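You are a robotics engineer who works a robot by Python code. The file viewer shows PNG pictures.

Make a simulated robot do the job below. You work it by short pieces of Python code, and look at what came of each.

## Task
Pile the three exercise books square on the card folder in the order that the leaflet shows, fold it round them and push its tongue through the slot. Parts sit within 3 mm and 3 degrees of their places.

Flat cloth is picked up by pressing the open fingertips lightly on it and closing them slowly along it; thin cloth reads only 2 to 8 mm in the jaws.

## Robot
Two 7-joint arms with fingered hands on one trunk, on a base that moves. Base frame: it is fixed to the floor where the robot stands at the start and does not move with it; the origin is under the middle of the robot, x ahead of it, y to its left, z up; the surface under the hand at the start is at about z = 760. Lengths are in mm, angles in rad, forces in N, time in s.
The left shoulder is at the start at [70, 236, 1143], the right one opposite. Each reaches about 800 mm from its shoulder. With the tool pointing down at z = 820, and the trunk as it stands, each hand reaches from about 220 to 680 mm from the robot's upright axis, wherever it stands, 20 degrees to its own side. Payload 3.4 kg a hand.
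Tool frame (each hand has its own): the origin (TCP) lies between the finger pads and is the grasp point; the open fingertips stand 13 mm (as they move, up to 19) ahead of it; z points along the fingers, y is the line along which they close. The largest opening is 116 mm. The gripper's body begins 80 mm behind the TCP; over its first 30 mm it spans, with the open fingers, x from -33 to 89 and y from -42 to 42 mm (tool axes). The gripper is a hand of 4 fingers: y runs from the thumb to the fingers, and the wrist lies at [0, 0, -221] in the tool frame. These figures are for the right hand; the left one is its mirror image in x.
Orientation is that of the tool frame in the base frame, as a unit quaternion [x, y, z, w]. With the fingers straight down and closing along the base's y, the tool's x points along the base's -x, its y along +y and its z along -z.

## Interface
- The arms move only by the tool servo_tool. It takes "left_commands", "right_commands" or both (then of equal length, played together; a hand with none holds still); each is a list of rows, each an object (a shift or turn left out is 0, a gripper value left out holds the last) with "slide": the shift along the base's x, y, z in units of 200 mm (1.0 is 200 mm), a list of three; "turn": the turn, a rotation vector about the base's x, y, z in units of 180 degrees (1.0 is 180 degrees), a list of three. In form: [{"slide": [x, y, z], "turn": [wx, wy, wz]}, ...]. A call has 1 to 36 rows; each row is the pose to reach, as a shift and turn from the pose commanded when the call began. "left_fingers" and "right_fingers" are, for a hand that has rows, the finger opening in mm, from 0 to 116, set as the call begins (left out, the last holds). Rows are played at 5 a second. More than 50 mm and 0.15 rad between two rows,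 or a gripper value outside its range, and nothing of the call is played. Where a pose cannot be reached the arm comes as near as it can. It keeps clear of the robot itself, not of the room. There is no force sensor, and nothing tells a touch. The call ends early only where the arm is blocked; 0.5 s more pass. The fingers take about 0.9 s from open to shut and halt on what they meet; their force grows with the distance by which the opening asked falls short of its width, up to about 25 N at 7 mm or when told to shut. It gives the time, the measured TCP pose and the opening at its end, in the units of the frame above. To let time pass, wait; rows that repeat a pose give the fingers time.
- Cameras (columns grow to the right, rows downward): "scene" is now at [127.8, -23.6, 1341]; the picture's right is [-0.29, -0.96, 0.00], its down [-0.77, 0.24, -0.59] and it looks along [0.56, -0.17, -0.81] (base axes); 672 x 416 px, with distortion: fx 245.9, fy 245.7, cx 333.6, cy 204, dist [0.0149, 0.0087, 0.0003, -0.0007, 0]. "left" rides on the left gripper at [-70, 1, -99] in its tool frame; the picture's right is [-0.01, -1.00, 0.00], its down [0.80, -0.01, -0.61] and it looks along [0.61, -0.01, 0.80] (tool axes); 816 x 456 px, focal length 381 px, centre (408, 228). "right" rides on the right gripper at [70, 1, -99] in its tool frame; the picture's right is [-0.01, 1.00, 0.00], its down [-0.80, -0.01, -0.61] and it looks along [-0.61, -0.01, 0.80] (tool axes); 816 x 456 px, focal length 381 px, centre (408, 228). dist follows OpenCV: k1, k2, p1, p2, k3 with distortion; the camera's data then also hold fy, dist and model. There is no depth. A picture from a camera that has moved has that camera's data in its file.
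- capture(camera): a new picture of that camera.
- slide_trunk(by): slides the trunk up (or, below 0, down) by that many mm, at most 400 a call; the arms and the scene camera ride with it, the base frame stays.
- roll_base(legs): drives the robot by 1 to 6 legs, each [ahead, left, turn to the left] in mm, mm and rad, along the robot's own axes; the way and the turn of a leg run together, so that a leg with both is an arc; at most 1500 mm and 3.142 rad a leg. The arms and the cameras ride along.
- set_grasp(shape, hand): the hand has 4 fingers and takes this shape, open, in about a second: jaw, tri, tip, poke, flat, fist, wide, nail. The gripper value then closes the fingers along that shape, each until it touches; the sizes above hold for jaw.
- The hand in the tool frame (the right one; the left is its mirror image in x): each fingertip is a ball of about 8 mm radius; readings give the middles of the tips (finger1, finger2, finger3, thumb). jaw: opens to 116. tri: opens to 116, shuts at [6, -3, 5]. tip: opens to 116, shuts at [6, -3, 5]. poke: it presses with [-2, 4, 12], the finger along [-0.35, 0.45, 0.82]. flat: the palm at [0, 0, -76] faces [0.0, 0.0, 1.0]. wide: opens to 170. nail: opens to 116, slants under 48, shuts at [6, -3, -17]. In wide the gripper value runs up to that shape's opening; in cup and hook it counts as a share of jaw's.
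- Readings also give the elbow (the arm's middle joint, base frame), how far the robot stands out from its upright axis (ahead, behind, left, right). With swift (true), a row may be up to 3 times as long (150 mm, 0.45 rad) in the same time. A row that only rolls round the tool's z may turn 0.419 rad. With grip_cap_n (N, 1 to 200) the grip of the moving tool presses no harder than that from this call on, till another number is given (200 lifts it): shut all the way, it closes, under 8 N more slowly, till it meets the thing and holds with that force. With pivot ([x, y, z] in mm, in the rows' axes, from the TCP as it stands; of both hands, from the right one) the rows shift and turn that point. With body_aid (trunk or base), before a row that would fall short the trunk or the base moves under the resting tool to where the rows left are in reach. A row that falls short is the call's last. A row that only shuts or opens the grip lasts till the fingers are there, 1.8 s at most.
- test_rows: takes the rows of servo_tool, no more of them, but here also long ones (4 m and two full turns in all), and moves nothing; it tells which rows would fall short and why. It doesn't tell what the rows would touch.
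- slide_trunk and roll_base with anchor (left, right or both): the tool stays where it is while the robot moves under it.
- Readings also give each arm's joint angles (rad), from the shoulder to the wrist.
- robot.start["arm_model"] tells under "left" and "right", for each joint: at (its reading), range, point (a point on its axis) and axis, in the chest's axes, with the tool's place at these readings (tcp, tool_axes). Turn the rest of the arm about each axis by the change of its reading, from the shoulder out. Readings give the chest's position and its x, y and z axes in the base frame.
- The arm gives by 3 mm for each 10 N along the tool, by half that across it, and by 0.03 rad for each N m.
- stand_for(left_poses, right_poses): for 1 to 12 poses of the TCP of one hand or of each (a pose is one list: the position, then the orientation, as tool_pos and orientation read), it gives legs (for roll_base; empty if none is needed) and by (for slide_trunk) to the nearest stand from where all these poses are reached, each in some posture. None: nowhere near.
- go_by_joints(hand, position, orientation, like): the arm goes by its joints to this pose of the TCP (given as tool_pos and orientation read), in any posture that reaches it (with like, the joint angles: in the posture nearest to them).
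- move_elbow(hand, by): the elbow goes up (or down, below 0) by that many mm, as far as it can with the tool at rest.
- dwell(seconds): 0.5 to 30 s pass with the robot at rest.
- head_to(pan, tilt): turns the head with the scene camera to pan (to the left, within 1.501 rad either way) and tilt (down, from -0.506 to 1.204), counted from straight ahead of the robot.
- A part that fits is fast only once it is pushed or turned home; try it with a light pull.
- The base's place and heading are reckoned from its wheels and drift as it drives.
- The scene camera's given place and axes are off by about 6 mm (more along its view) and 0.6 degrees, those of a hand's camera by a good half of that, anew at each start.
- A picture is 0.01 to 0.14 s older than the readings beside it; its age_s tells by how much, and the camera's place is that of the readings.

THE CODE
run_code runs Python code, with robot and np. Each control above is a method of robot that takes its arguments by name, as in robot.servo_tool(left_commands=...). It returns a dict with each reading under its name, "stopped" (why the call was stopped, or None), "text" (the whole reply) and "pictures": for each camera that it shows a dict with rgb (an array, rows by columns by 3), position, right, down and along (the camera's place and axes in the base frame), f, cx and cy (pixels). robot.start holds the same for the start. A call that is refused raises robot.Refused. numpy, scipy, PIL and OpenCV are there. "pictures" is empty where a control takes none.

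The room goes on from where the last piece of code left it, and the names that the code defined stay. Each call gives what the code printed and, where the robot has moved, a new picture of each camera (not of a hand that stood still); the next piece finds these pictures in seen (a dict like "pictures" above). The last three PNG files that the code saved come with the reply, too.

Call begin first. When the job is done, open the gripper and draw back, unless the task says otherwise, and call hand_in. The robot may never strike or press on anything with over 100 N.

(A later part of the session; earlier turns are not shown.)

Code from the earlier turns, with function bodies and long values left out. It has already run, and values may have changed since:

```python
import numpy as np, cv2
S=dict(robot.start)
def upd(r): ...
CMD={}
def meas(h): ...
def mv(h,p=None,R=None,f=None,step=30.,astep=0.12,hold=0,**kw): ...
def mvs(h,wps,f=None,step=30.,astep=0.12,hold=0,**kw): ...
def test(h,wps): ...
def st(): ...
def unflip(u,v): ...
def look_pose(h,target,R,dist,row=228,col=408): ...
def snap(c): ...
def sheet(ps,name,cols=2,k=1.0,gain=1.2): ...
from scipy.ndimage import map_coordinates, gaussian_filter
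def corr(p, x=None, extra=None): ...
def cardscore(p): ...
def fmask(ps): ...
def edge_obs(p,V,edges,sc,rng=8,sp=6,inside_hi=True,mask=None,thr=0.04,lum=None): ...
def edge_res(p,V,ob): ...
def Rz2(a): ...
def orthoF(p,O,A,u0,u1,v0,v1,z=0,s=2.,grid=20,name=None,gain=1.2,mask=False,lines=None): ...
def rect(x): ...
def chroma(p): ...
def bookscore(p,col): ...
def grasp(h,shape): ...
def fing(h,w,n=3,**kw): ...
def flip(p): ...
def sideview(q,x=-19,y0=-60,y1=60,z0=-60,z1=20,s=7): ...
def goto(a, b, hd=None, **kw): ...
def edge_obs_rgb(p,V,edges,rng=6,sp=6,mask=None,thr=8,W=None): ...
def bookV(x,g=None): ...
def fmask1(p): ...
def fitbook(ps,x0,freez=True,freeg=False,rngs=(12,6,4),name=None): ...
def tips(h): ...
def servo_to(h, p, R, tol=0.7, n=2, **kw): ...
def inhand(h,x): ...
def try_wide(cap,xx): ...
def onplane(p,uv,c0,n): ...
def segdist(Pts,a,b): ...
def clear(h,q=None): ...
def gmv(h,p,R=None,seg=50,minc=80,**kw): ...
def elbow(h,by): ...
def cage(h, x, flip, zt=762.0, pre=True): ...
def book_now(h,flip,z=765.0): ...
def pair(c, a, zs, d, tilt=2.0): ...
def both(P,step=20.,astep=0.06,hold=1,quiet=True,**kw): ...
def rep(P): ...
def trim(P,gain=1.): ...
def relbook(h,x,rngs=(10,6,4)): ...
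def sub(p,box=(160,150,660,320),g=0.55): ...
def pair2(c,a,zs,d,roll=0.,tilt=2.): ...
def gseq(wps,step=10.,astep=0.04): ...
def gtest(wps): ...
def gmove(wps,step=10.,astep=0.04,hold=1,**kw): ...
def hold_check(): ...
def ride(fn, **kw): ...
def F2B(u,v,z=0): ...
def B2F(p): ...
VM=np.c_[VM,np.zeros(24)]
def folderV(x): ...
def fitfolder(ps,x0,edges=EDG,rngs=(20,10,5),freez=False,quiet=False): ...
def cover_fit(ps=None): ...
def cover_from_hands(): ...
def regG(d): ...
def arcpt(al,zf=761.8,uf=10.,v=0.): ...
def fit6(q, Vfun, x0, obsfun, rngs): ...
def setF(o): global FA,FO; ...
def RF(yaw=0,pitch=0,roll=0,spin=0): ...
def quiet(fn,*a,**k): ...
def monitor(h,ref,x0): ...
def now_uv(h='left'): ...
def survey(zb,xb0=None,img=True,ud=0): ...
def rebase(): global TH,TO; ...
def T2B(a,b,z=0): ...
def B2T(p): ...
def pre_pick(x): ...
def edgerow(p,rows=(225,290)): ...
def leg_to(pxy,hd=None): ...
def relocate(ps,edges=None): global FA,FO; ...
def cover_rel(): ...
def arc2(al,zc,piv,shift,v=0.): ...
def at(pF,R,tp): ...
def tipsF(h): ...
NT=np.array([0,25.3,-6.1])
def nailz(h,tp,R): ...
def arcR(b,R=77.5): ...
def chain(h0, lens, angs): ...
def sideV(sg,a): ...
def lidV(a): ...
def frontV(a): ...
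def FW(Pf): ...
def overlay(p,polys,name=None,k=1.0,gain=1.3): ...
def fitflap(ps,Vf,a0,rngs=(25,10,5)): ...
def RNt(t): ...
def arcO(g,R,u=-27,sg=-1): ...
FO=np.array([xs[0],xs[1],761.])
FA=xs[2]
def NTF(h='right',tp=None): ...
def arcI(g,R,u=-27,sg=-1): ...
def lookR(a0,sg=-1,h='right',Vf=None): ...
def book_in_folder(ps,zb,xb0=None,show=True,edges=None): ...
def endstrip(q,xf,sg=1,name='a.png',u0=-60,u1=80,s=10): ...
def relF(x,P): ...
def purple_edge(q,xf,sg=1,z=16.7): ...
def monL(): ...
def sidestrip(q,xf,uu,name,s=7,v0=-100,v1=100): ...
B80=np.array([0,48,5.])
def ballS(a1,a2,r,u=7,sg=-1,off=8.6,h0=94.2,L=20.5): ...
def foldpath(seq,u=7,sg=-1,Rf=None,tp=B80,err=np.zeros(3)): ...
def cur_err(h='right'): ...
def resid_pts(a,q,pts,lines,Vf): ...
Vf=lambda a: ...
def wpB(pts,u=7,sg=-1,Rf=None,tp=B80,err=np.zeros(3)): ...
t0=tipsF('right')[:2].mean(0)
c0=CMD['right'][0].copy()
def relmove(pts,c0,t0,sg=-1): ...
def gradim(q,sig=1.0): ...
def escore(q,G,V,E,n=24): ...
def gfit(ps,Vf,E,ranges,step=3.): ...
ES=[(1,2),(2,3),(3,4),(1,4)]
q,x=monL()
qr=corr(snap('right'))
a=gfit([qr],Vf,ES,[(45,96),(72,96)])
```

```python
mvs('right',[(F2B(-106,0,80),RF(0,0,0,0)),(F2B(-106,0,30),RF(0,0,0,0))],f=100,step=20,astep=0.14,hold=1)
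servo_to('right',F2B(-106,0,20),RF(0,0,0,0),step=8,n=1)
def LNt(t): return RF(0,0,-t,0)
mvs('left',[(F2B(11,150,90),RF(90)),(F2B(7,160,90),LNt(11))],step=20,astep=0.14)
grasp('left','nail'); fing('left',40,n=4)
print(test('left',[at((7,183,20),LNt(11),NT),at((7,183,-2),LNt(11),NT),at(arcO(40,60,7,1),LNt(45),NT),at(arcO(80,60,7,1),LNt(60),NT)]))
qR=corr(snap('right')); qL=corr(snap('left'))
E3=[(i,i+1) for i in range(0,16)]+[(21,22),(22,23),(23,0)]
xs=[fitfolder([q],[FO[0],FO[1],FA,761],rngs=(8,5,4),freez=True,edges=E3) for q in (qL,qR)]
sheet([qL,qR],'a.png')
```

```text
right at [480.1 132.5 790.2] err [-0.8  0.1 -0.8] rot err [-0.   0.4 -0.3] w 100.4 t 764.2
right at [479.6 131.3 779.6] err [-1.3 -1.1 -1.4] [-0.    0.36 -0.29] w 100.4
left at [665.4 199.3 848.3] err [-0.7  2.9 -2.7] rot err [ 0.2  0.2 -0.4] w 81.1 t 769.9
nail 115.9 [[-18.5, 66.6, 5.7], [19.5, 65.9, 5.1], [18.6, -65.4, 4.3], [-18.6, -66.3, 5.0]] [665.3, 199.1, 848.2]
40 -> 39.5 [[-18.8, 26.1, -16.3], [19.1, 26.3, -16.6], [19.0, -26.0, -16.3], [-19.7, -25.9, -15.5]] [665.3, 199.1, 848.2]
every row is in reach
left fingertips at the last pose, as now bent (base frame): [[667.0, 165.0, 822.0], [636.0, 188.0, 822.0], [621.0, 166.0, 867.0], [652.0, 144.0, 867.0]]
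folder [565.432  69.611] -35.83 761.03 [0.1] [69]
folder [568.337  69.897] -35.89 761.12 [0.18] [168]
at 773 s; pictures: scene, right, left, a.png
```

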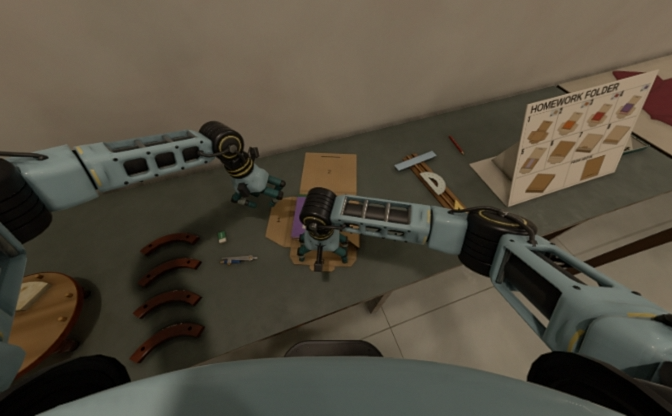

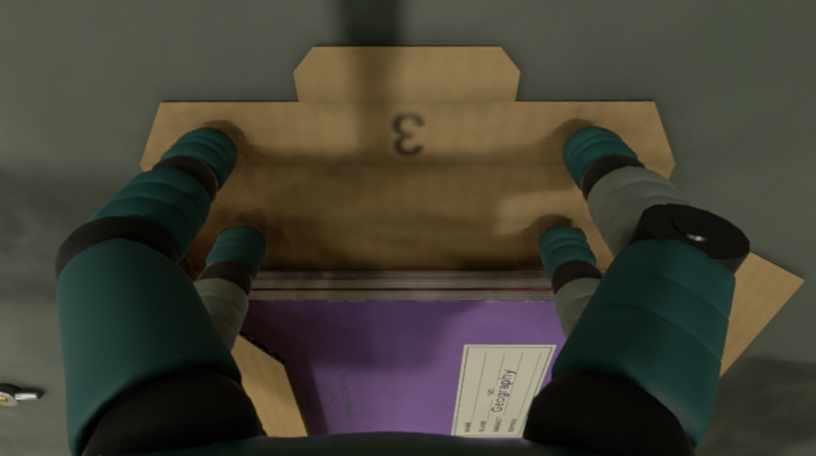

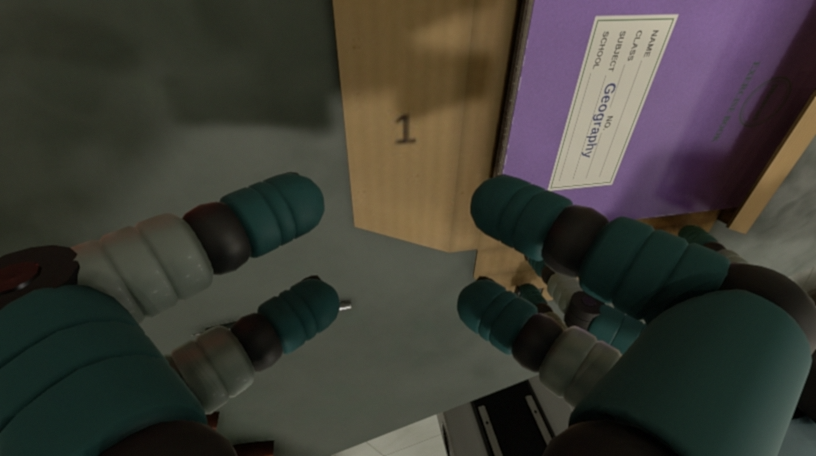

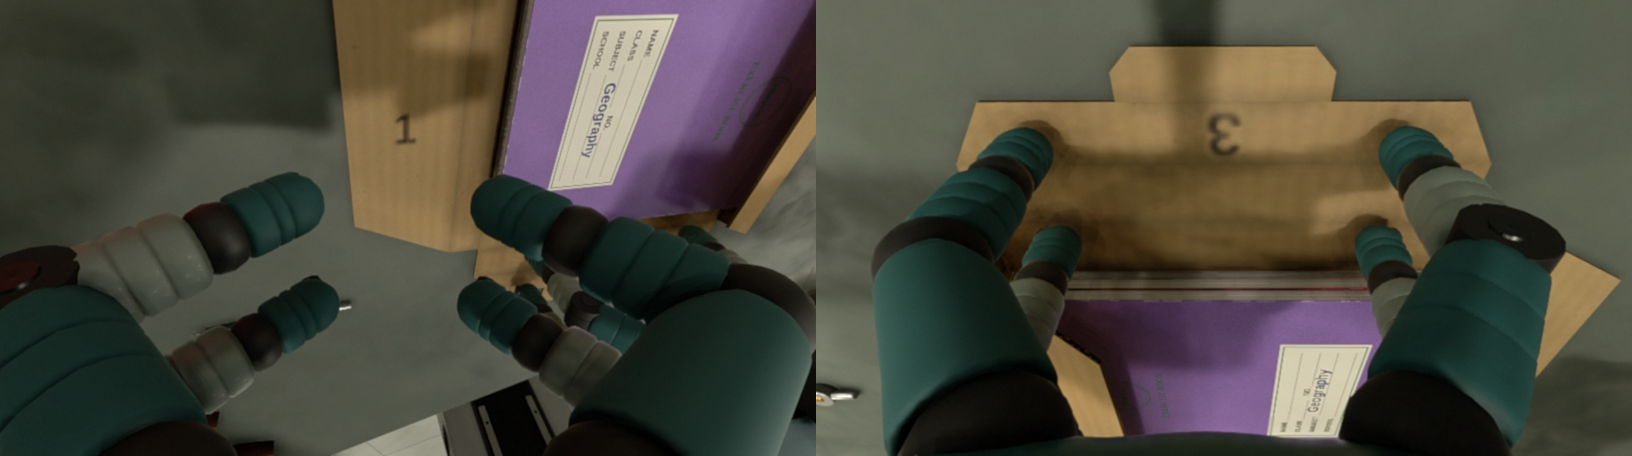

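```python
mv('right',CMD['right'][0]+[0,0,-9.0],None,step=3,hold=2); print(tipsF('right'))
mvs('left',[at((7,184,25),LNt(11),NT)],step=15,hold=1,quiet=True)
servo_to('left',*at((7,184,6),LNt(11),NT),step=6,n=1)
qL=corr(snap('left')); xl=fitfolder([qL],[FO[0],FO[1],FA,761],rngs=(8,5,4),freez=False,edges=E3)
p,R=meas('left'); n0=relF(xl,p+R.apply(NT)); print('NT rel',n0,NTF('left'))
cL=CMD['left'][0].copy(); offL=cL-at(n0,LNt(11),NT)[0]; print(offL)
def Lw(pF,t,tp=NT): 
    p,R=at(pF,LNt(t),tp); return (p+offL,R)
mvs('left',[Lw((7,182,-2.5),11)],step=2,hold=1); print(NTF('left'))
mvs('left',[Lw((7,171.5,-2.5),11)],step=1.5,hold=1); print(NTF('left'))
mvs('left',[Lw((7,171.5,2),13),Lw((7,172,7),18)],step=1.5,astep=0.04,hold=1); print(NTF('left'))
qL=corr(snap('left')); VL=lambda a:sideV(1,a)
a=gfit([qL],VL,[(1,2),(2,3),(3,4)],[(0,6),(0,15)]); overlay(qL,[VL(a),np.r_[VM,VM[:1]]],'a.png',k=2)
```

```text
right at [479.6 131.1 773.9] err [-1.5 -0.4  3.4] rot err [ 0.2  0.2 -0. ] w 100.1 t 774.0
[[-124.889   55.893    8.421]
 [ -87.293   56.271    7.555]
 [ -87.266  -59.829    7.376]
 [-123.866  -59.106    7.239]]
left at [665.6 194.5 766.5] err [ 0.7 -0.2  0.7] [ 0.21  0.21 -0.35] w 39.3
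folder [563.876  70.331] -35.88 761.0 [0.22] [110]
NT rel [  9.74  186.224   6.681] [  7.879 184.223   6.681]
[-4.234 -2.372  1.858]
left at [660.5 192.  759.3] err [1.  1.3 0.1] rot err [ 0.2  0.1 -0.3] w 39.0 t 779.7
[  5.191 179.216  -0.503]
left at [655.5 187.4 759.1] err [ 2.1  5.2 -0.1] rot err [ 0.6 -0.  -0.1] w 39.6 t 781.4
[  3.712 172.553  -0.504]
left at [655.6 187.3 770.4] err [ 1.9  4.6 -1.5] rot err [ 0.5 -0.1 -0.3] w 38.3 t 783.7
[  3.917 172.506   7.61 ]
angles [1.8 5.2] score 27.8
at 784 s; pictures: scene, right, left, a.png
```

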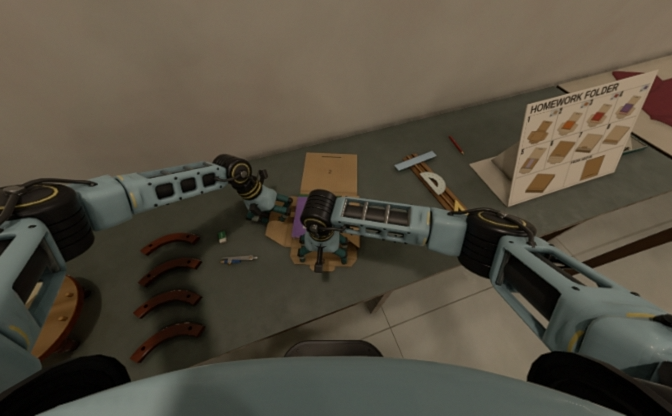

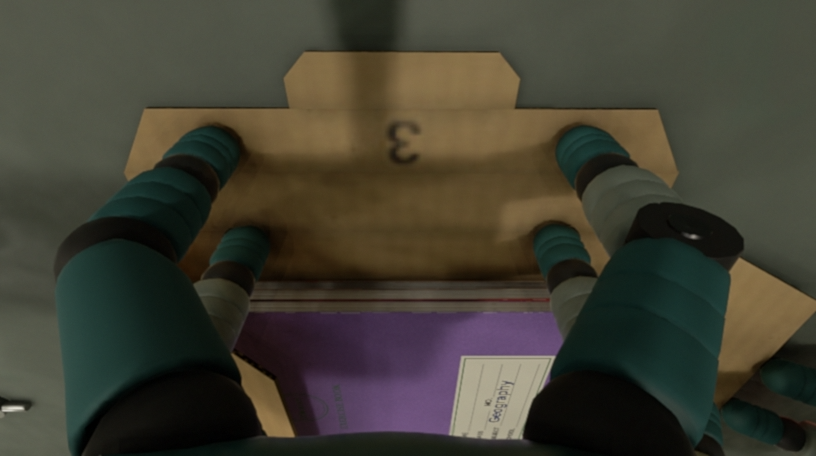

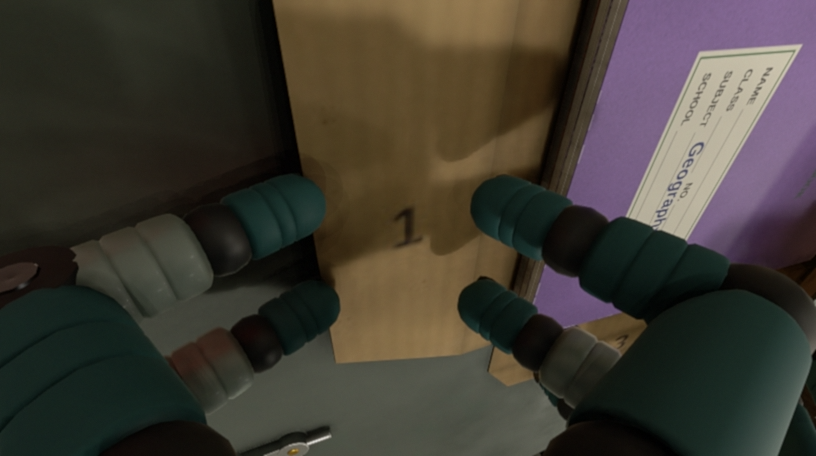

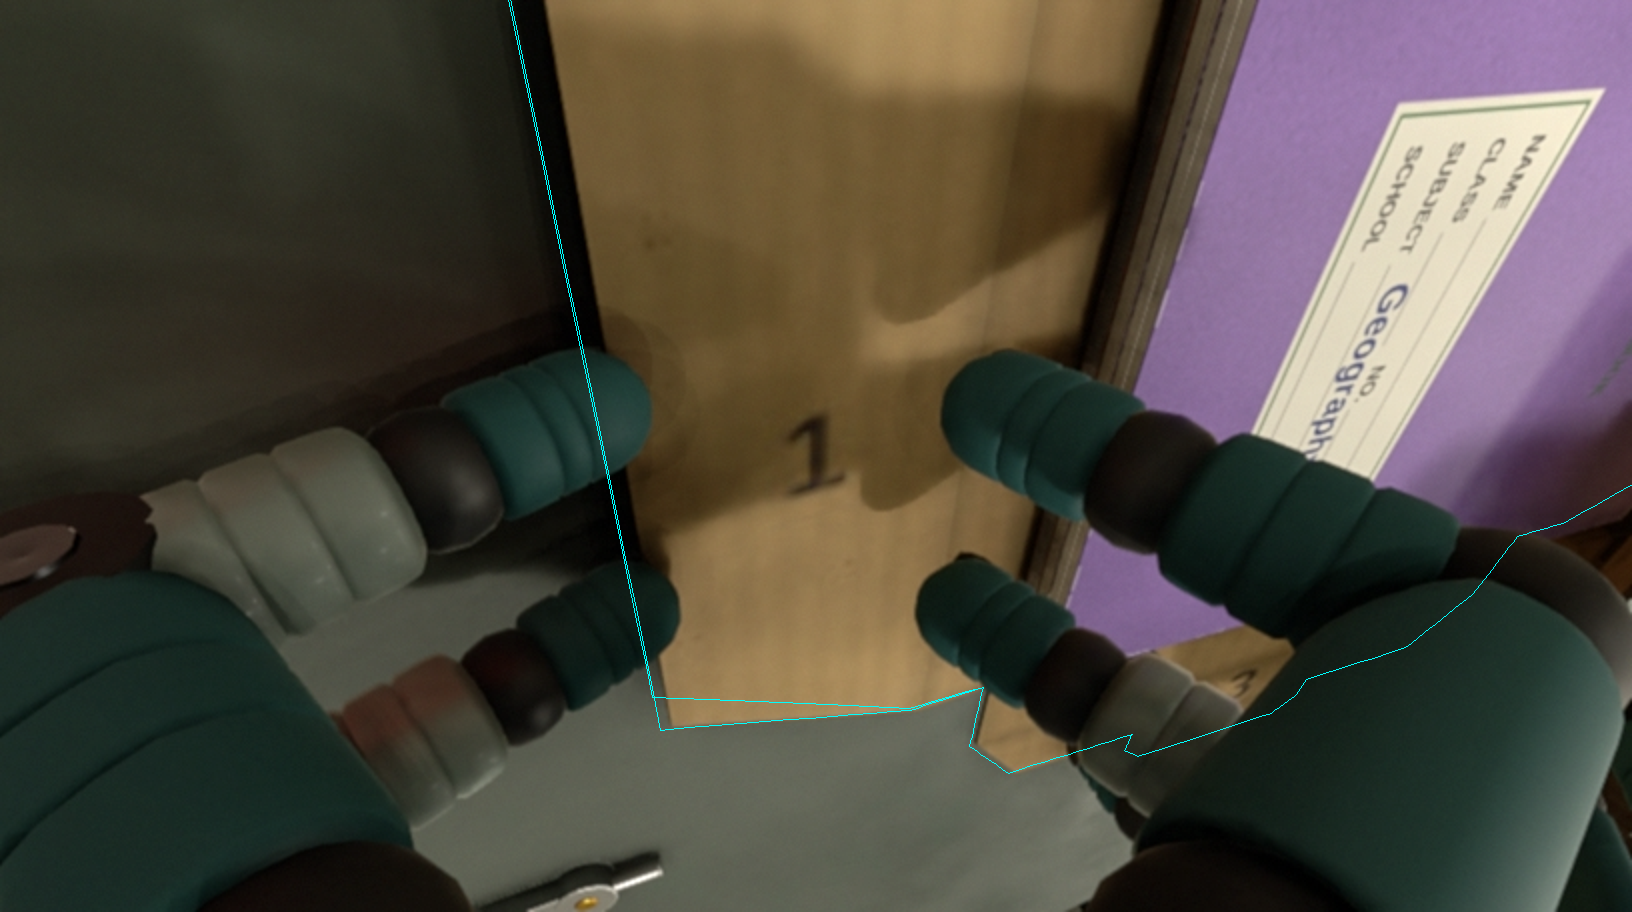

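```python
w=[Lw(arcO(g,R,7,1),t) for g,R,t in ((12,58.3,25),(20,58.8,33),(30,59.2,40),(45,59.5,48))]
mvs('left',w,step=3,astep=0.05,hold=1); print(NTF('left'))
qL=corr(snap('left'))
a=gfit([qL],VL,[(1,2),(2,3),(3,4)],[(0,18),(20,50)]); overlay(qL,[VL(a),np.r_[VM,VM[:1]]],'a.png',k=1)
qR=corr(snap('right')); xr=fitfolder([qR],[FO[0],FO[1],FA,761],rngs=(8,5,4),freez=True,edges=[(i,i+1) for i in range(5,16)])
```

```text
left at [648.3 175.6 817.3] err [ 0.9  1.7 -2.4] rot err [ 0.2 -0.1 -0.4] w 38.9 t 787.8
[  4.815 154.303  41.668]
angles [ 6.1 58.2] score 19.4
folder [566.246  69.658] -36.31 762.26 [0.17] [140]
at 788 s; pictures: scene, left, a.png
```

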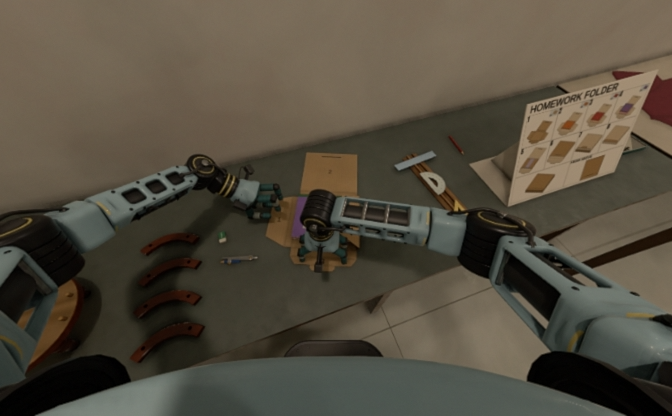

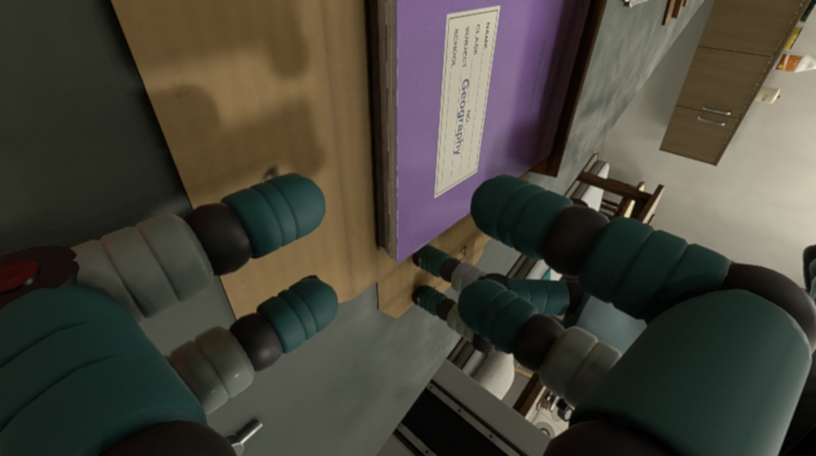

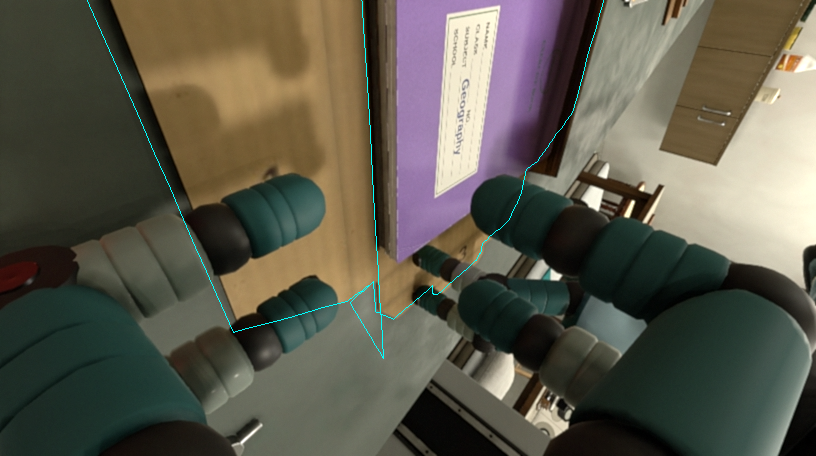

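```python
mvs('left',[Lw((7,175,45),30),Lw((7,186,25),11),Lw((7,186,6),11)],step=8,astep=0.1,hold=2)
qL=corr(snap('left')); xl=fitfolder([qL],[FO[0],FO[1],FA,761],rngs=(25,12,5),freez=False,edges=[(i,i+1) for i in range(1,9)])
xl2=fitfolder([qL],xl,rngs=(8,5),freez=True,edges=[(i,i+1) for i in range(1,9)])
p,R=meas('left'); n0=relF(xl,p+R.apply(NT)); print('NT rel',n0,NTF('left'))
for k in range(5):
    mv('left',CMD['left'][0]+[0,0,-(4 if k==0 else 2)],None,step=2,hold=1,quiet=True); p,R=meas('left'); print(relF(xl,p+R.apply(NT)),(p-CMD['left'][0]).round(1),S['left_fingertips'][:2])
qL=corr(snap('left'))
FO=np.array([xl[0],xl[1],761.]); FA0_=FA; FA=xl[2]
overlay(qL,[np.r_[VM,VM[:1]]],'a.png',k=2)
```

```text
left at [663.  196.6 767.4] err [ 1.2  2.6 -0.3] rot err [0.5 0.3 0.1] w 38.9 t 790.6
folder [563.628  70.038] -36.29 761.0 [0.21] [107]
folder [564.55   69.433] -36.34 761.83 [0.22] [107]
NT rel [  4.9   186.821   7.663] [  4.342 184.408   7.663]
[  5.03  185.8     0.663] [ 0.7  1.7 -3.3] [[-18.6, 26.2, -15.3], [18.8, 27.4, -14.8]]
[  4.366 185.689  -1.586] [ 0.1  2.  -3.5] [[-18.6, 26.2, -15.3], [18.8, 27.4, -14.8]]
[  4.546 186.526  -1.336] [ 0.7  2.6 -1.3] [[-18.6, 26.2, -15.3], [18.8, 25.5, -16.3]]
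[  4.542 186.522  -1.571] [0.7 2.6 0.4] [[-18.6, 26.2, -15.3], [18.8, 25.5, -16.3]]
[  4.915 186.952  -1.257] [1.3 2.7 2.6] [[-18.9, 24.8, -16.3], [18.5, 26.3, -17.3]]
at 794 s; pictures: scene, left, a.png
```

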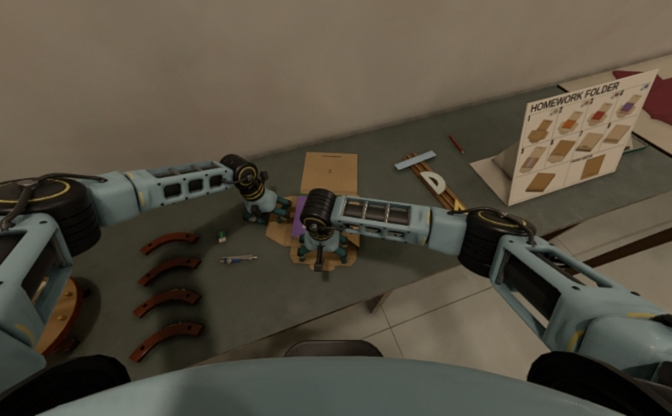

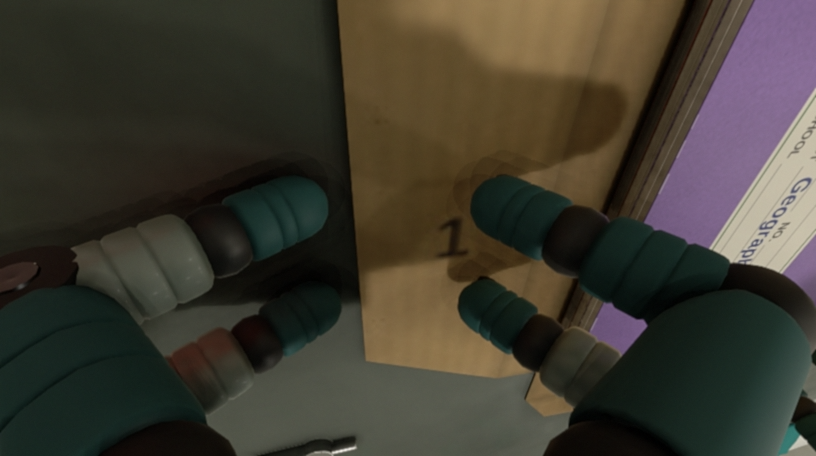

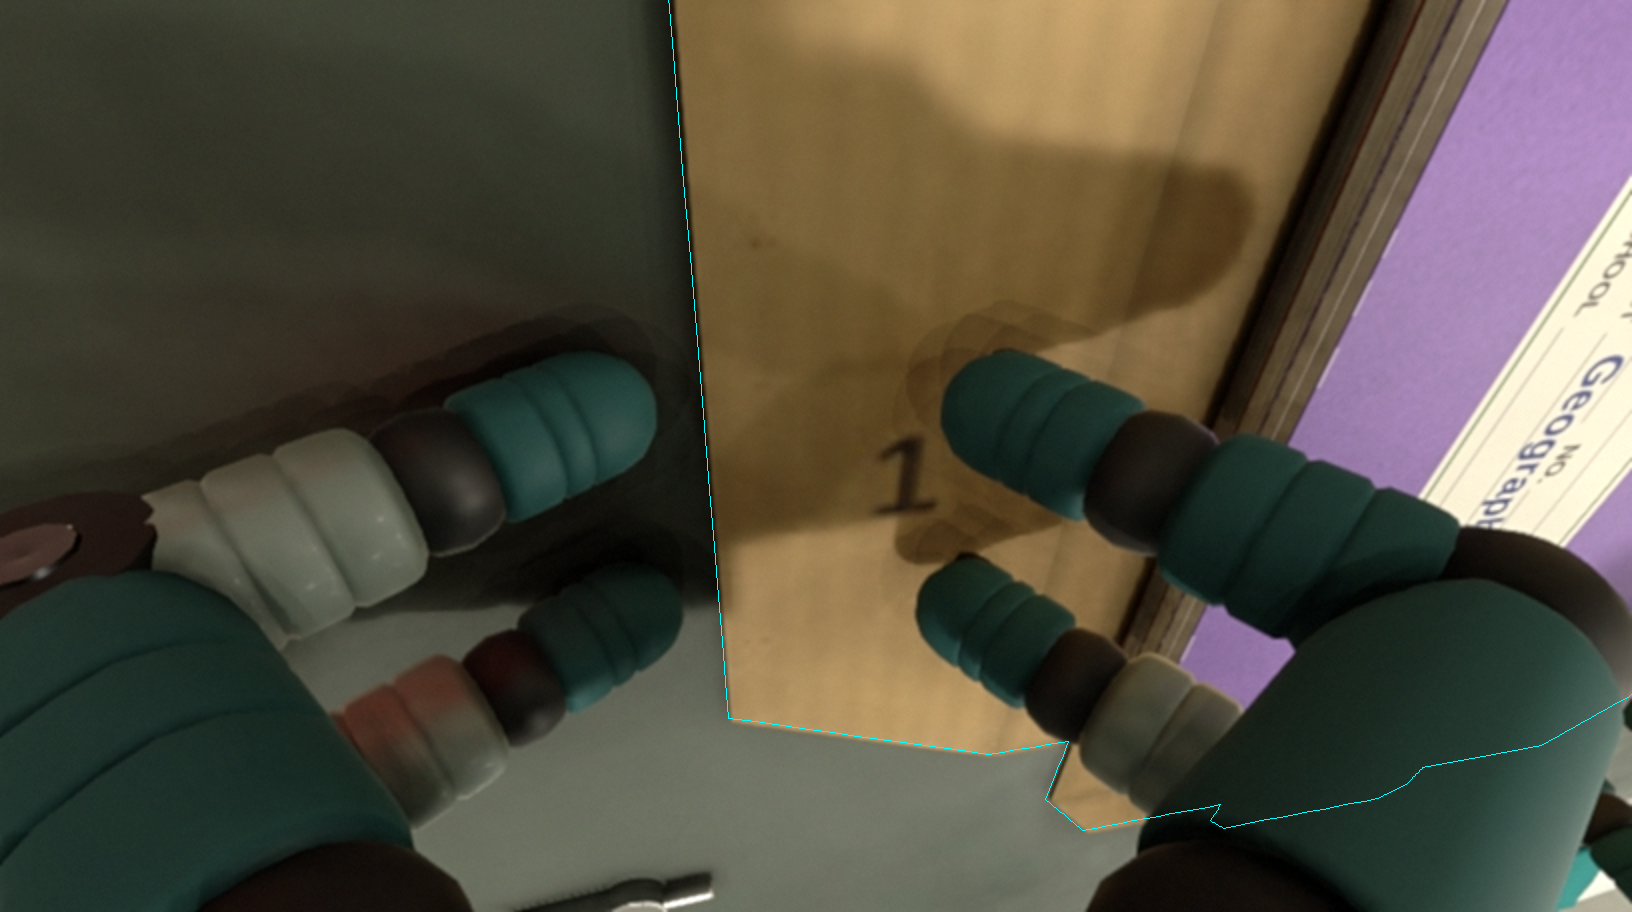

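```python
mv('left',CMD['left'][0]+[0,0,1.5],None,step=2,quiet=True)
dv=Rz2(FA)@[0,1,0]
mv('left',CMD['left'][0]-dv*15,None,step=1.5,hold=2,quiet=True); print(NTF('left'))
qa=corr(snap('left'))
mv('left',CMD['left'][0]+[0,0,11]-dv*0.3,None,step=1.5,hold=2,quiet=True); print(NTF('left'))
qL=corr(snap('left'))
sheet([overlay(q,[np.r_[VM,VM[:1]],VL([0,7])]) for q in (qa,qL)],'a.png',gain=1.0)
```

```text
[  4.883 174.65   -0.541]
[  4.387 172.887   5.764]
at 800 s; pictures: scene, left, a.png
```

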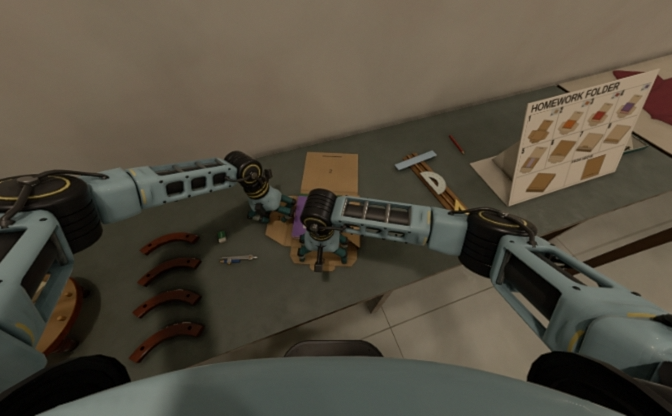

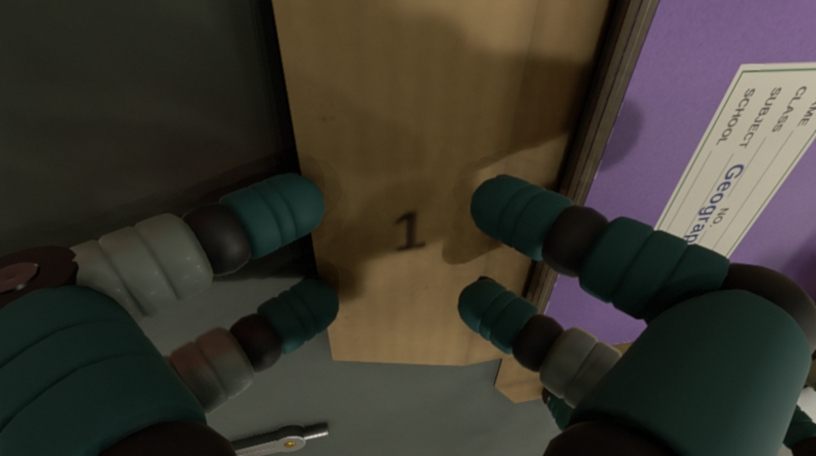

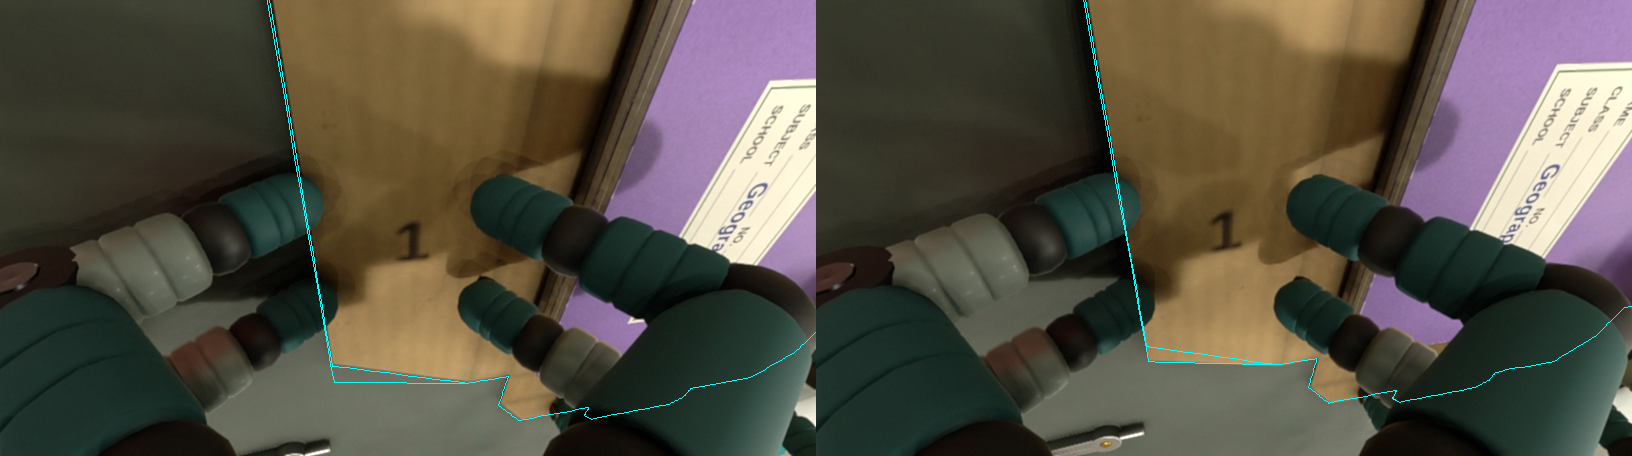

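```python
nc=B2F(CMD['left'][0]+CMD['left'][1].apply(NT)); nm=NTF('left'); print(nc,nm)
offL=F2B(*nc)-F2B(nm[0],nm[1]-1.3,nm[2])+np.array([0,0,0.]); print(offL)
def edge_x(q,rows=(20,60,100,140)):
    sc=gaussian_filter(q['rgb'][...,0].astype(float)-q['rgb'][...,2],1.0); out=[]
    for r in rows:
        pr=sc[r,60:480]; g=np.diff(pr); out.append(60+int(np.argmax(g)))
    return out
print(edge_x(qL)); ims=[]
for g,R,t in ((11,56.8,13),(17,56.4,16),(23,56.0,19),(30,55.6,22)):
    mvs('left',[Lw(arcO(g,R,4.5,1),t)],step=1.5,astep=0.015,hold=1,quiet=True)
    q=corr(snap('left')); n=NTF('left'); print(g,n,np.hypot(n[1]-114.7,n[2]).round(1),edge_x(q)); ims.append(overlay(q,[np.r_[VM,VM[:1]],VL([0,g])]))
    if edge_x(q)[3]<270: print('lost'); break
sheet(ims,'a.png',gain=1.0)
```

```text
[  5.532 168.722   8.358] [  4.387 172.887   5.764]
[-0.772 -2.987  2.594]
[274, 281, 287, 294]
11 [  5.807 171.661  10.919] 58.0 [274, 281, 288, 294]
17 [  4.923 170.363  17.077] 58.2 [272, 279, 286, 293]
23 [  5.515 168.9    23.551] 59.1 [273, 280, 287, 293]
30 [  5.72  162.774  29.28 ] 56.3 [277, 283, 290, 296]
at 806 s; pictures: scene, left, a.png
```

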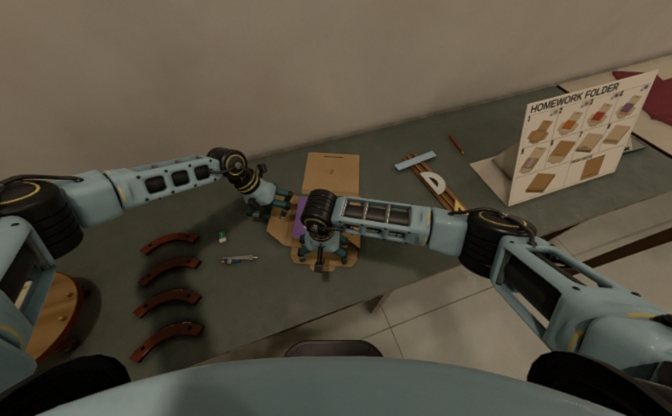

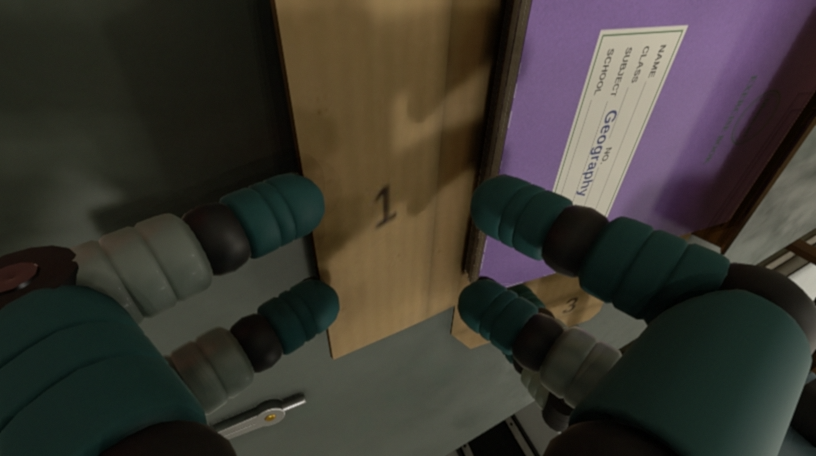

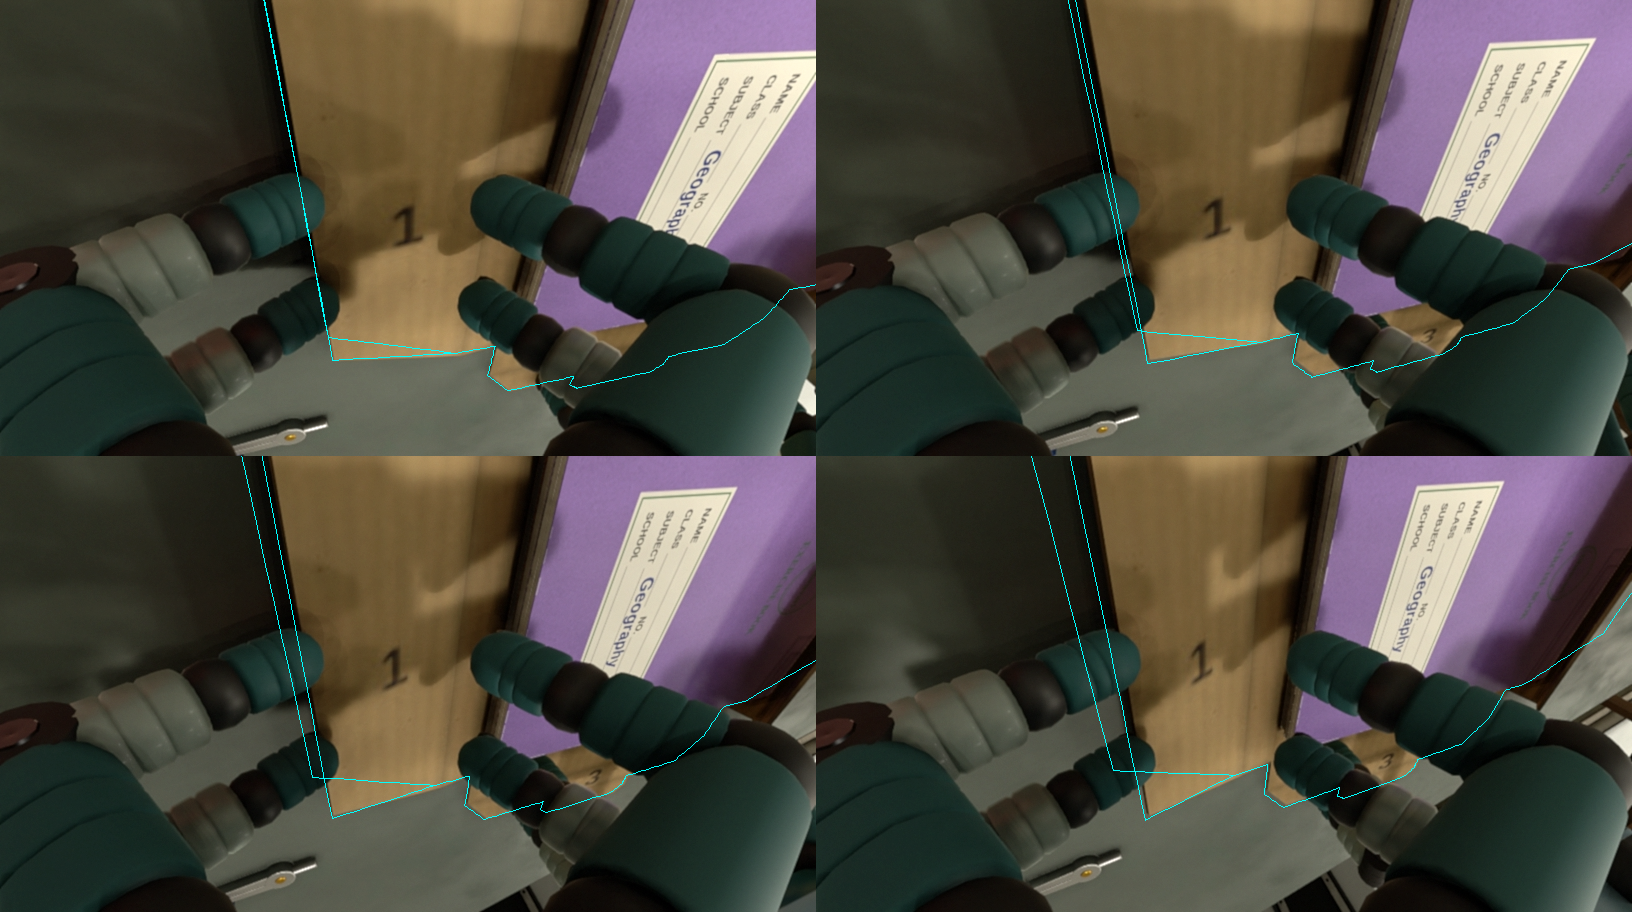

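```python
ims=[]
for g,R,t in ((40,55.8,27),(52,56.2,33),(66,57,39),(82,58,45)):
    gs=np.linspace(g-10,g,4)[1:] if g==40 else np.linspace(gp,g,4)[1:]; tp_=np.linspace(22 if g==40 else tprev,t,4)[1:]
    mvs('left',[Lw(arcO(gg,R,4.5,1),tt) for gg,tt in zip(gs,tp_)],step=2,astep=0.015,hold=1,quiet=True); gp,tprev=g,t
    q=corr(snap('left')); n=NTF('left'); print(g,n,np.hypot(n[1]-114.7,n[2]).round(1),edge_x(q)); ims.append(overlay(q,[np.r_[VM,VM[:1]],VL([0,g])]))
    if edge_x(q)[3]<255: print('lost?'); break
sheet(ims,'a.png',gain=1.0)
```

```text
40 [  4.503 159.435  38.535] 59.0 [277, 283, 290, 296]
52 [  5.258 150.796  46.748] 59.1 [276, 282, 289, 474]
66 [  4.679 136.672  52.53 ] 56.9 [429, 427, 424, 423]
82 [  4.793 121.424  58.606] 59.0 [368, 369, 371, 372]
at 814 s; pictures: scene, left, a.png
```

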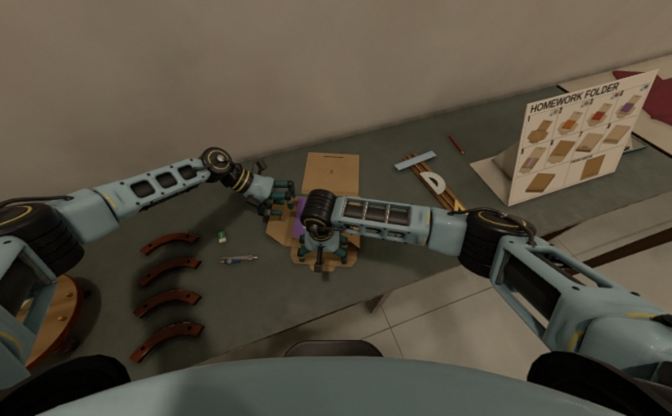

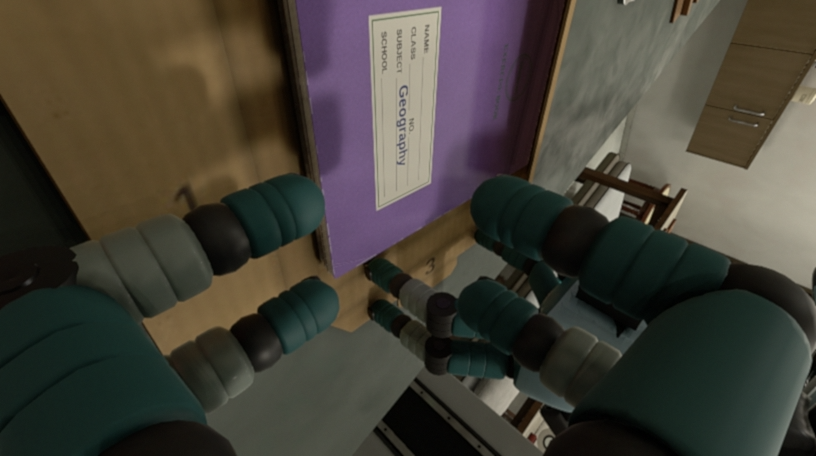

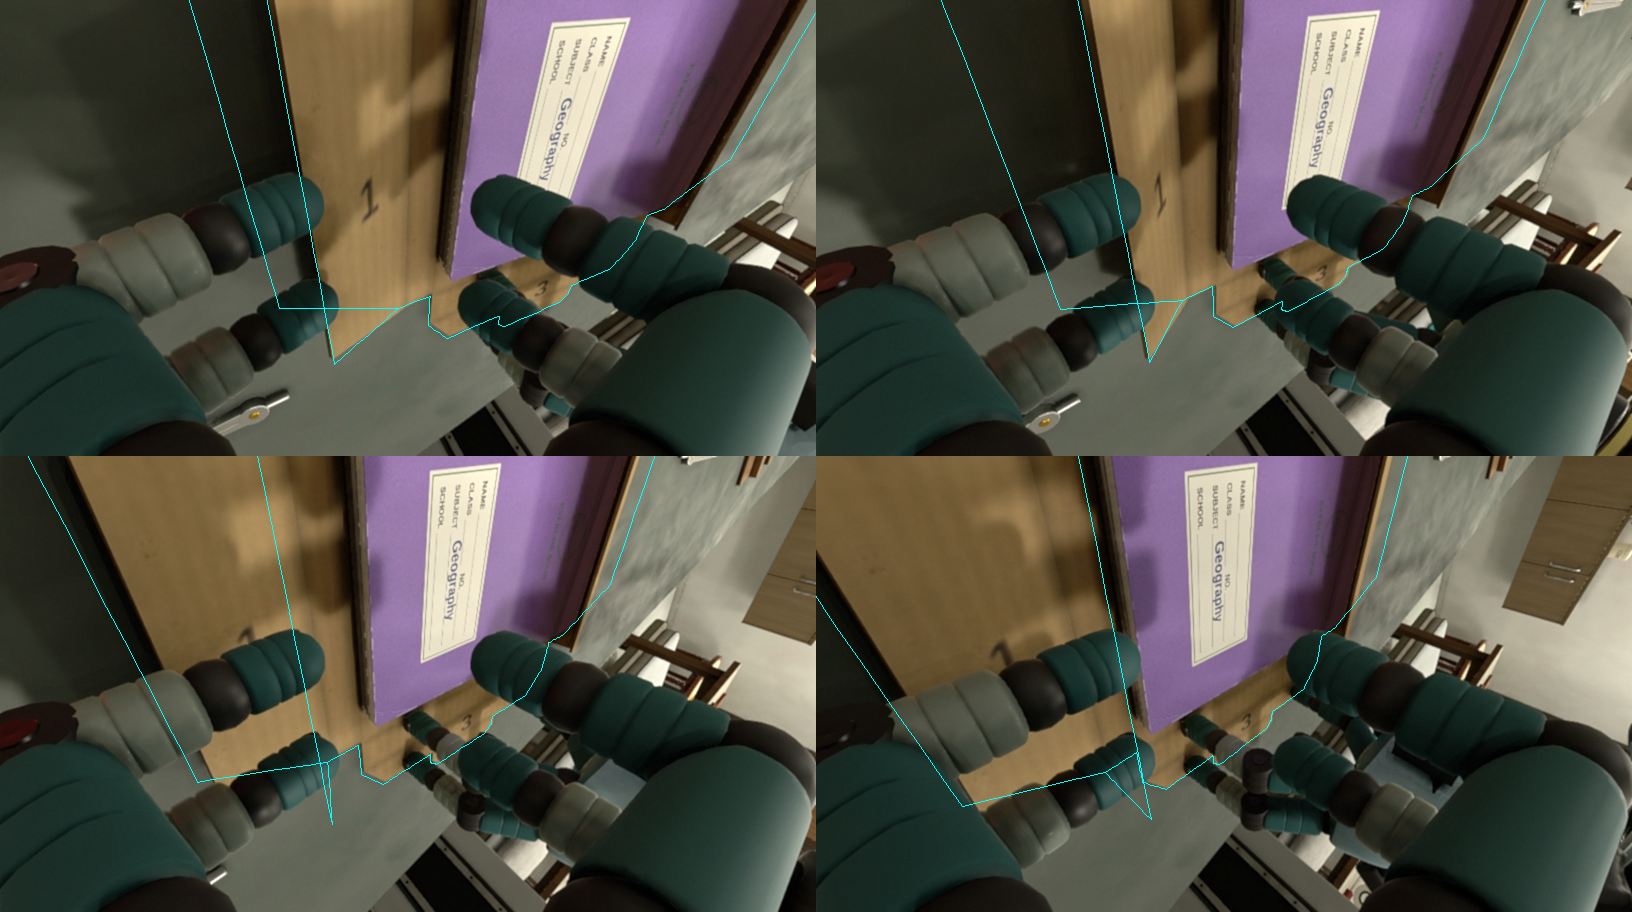

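```python
mvs('left',[Lw((5,160,60),42),Lw((5,195,40),42),Lw((5,192,15),42)],step=10,astep=0.1,hold=2); print(NTF('left'))
qL=corr(snap('left')); qR=corr(snap('right'))
xr=fitfolder([qR],[FO[0],FO[1],FA,761],rngs=(12,6,4),freez=True,edges=[(i,i+1) for i in range(5,16)])
xs_=fitfolder([corr(snap('scene'))],[FO[0],FO[1],FA,761],rngs=(12,6,4),freez=False,edges=[(i,i+1) for i in range(5,16)]+[(21,22),(22,23),(23,0)])
FAprev=FA; piv=F2B(-106,0,0); dA=xr[2]-FA; FO=piv+Rz2(dA)@(FO-piv); FA=xr[2]; print(FO)
a=gfit([qL],VL,[(1,2),(2,3),(3,4)],[(0,3),(0,30)]); print(VL(a)[2])
overlay(qL,[np.r_[VM,VM[:1]],VL(a)],'a.png',k=2)
```

```text
left at [668.  203.2 789.1] err [ 1.   2.8 -1.9] rot err [ 0.3  0.1 -0.4] w 38.9 t 817.4
[  5.415 192.034  15.785]
code18:56: RuntimeWarning: invalid value encountered in divide
  t=b-a;t/=np.linalg.norm(t,axis=1,keepdims=True)
folder [564.116  68.167] -37.14 762.19 [0.17] [142]
folder [565.58   68.176] -37.2 761.0 [0.11] [31]
[562.682  68.769 761.   ]
angles [ 0.6 19.6] score 36.7
[ 72.8   171.098  20.988]
at 817 s; pictures: scene, left, a.png
```

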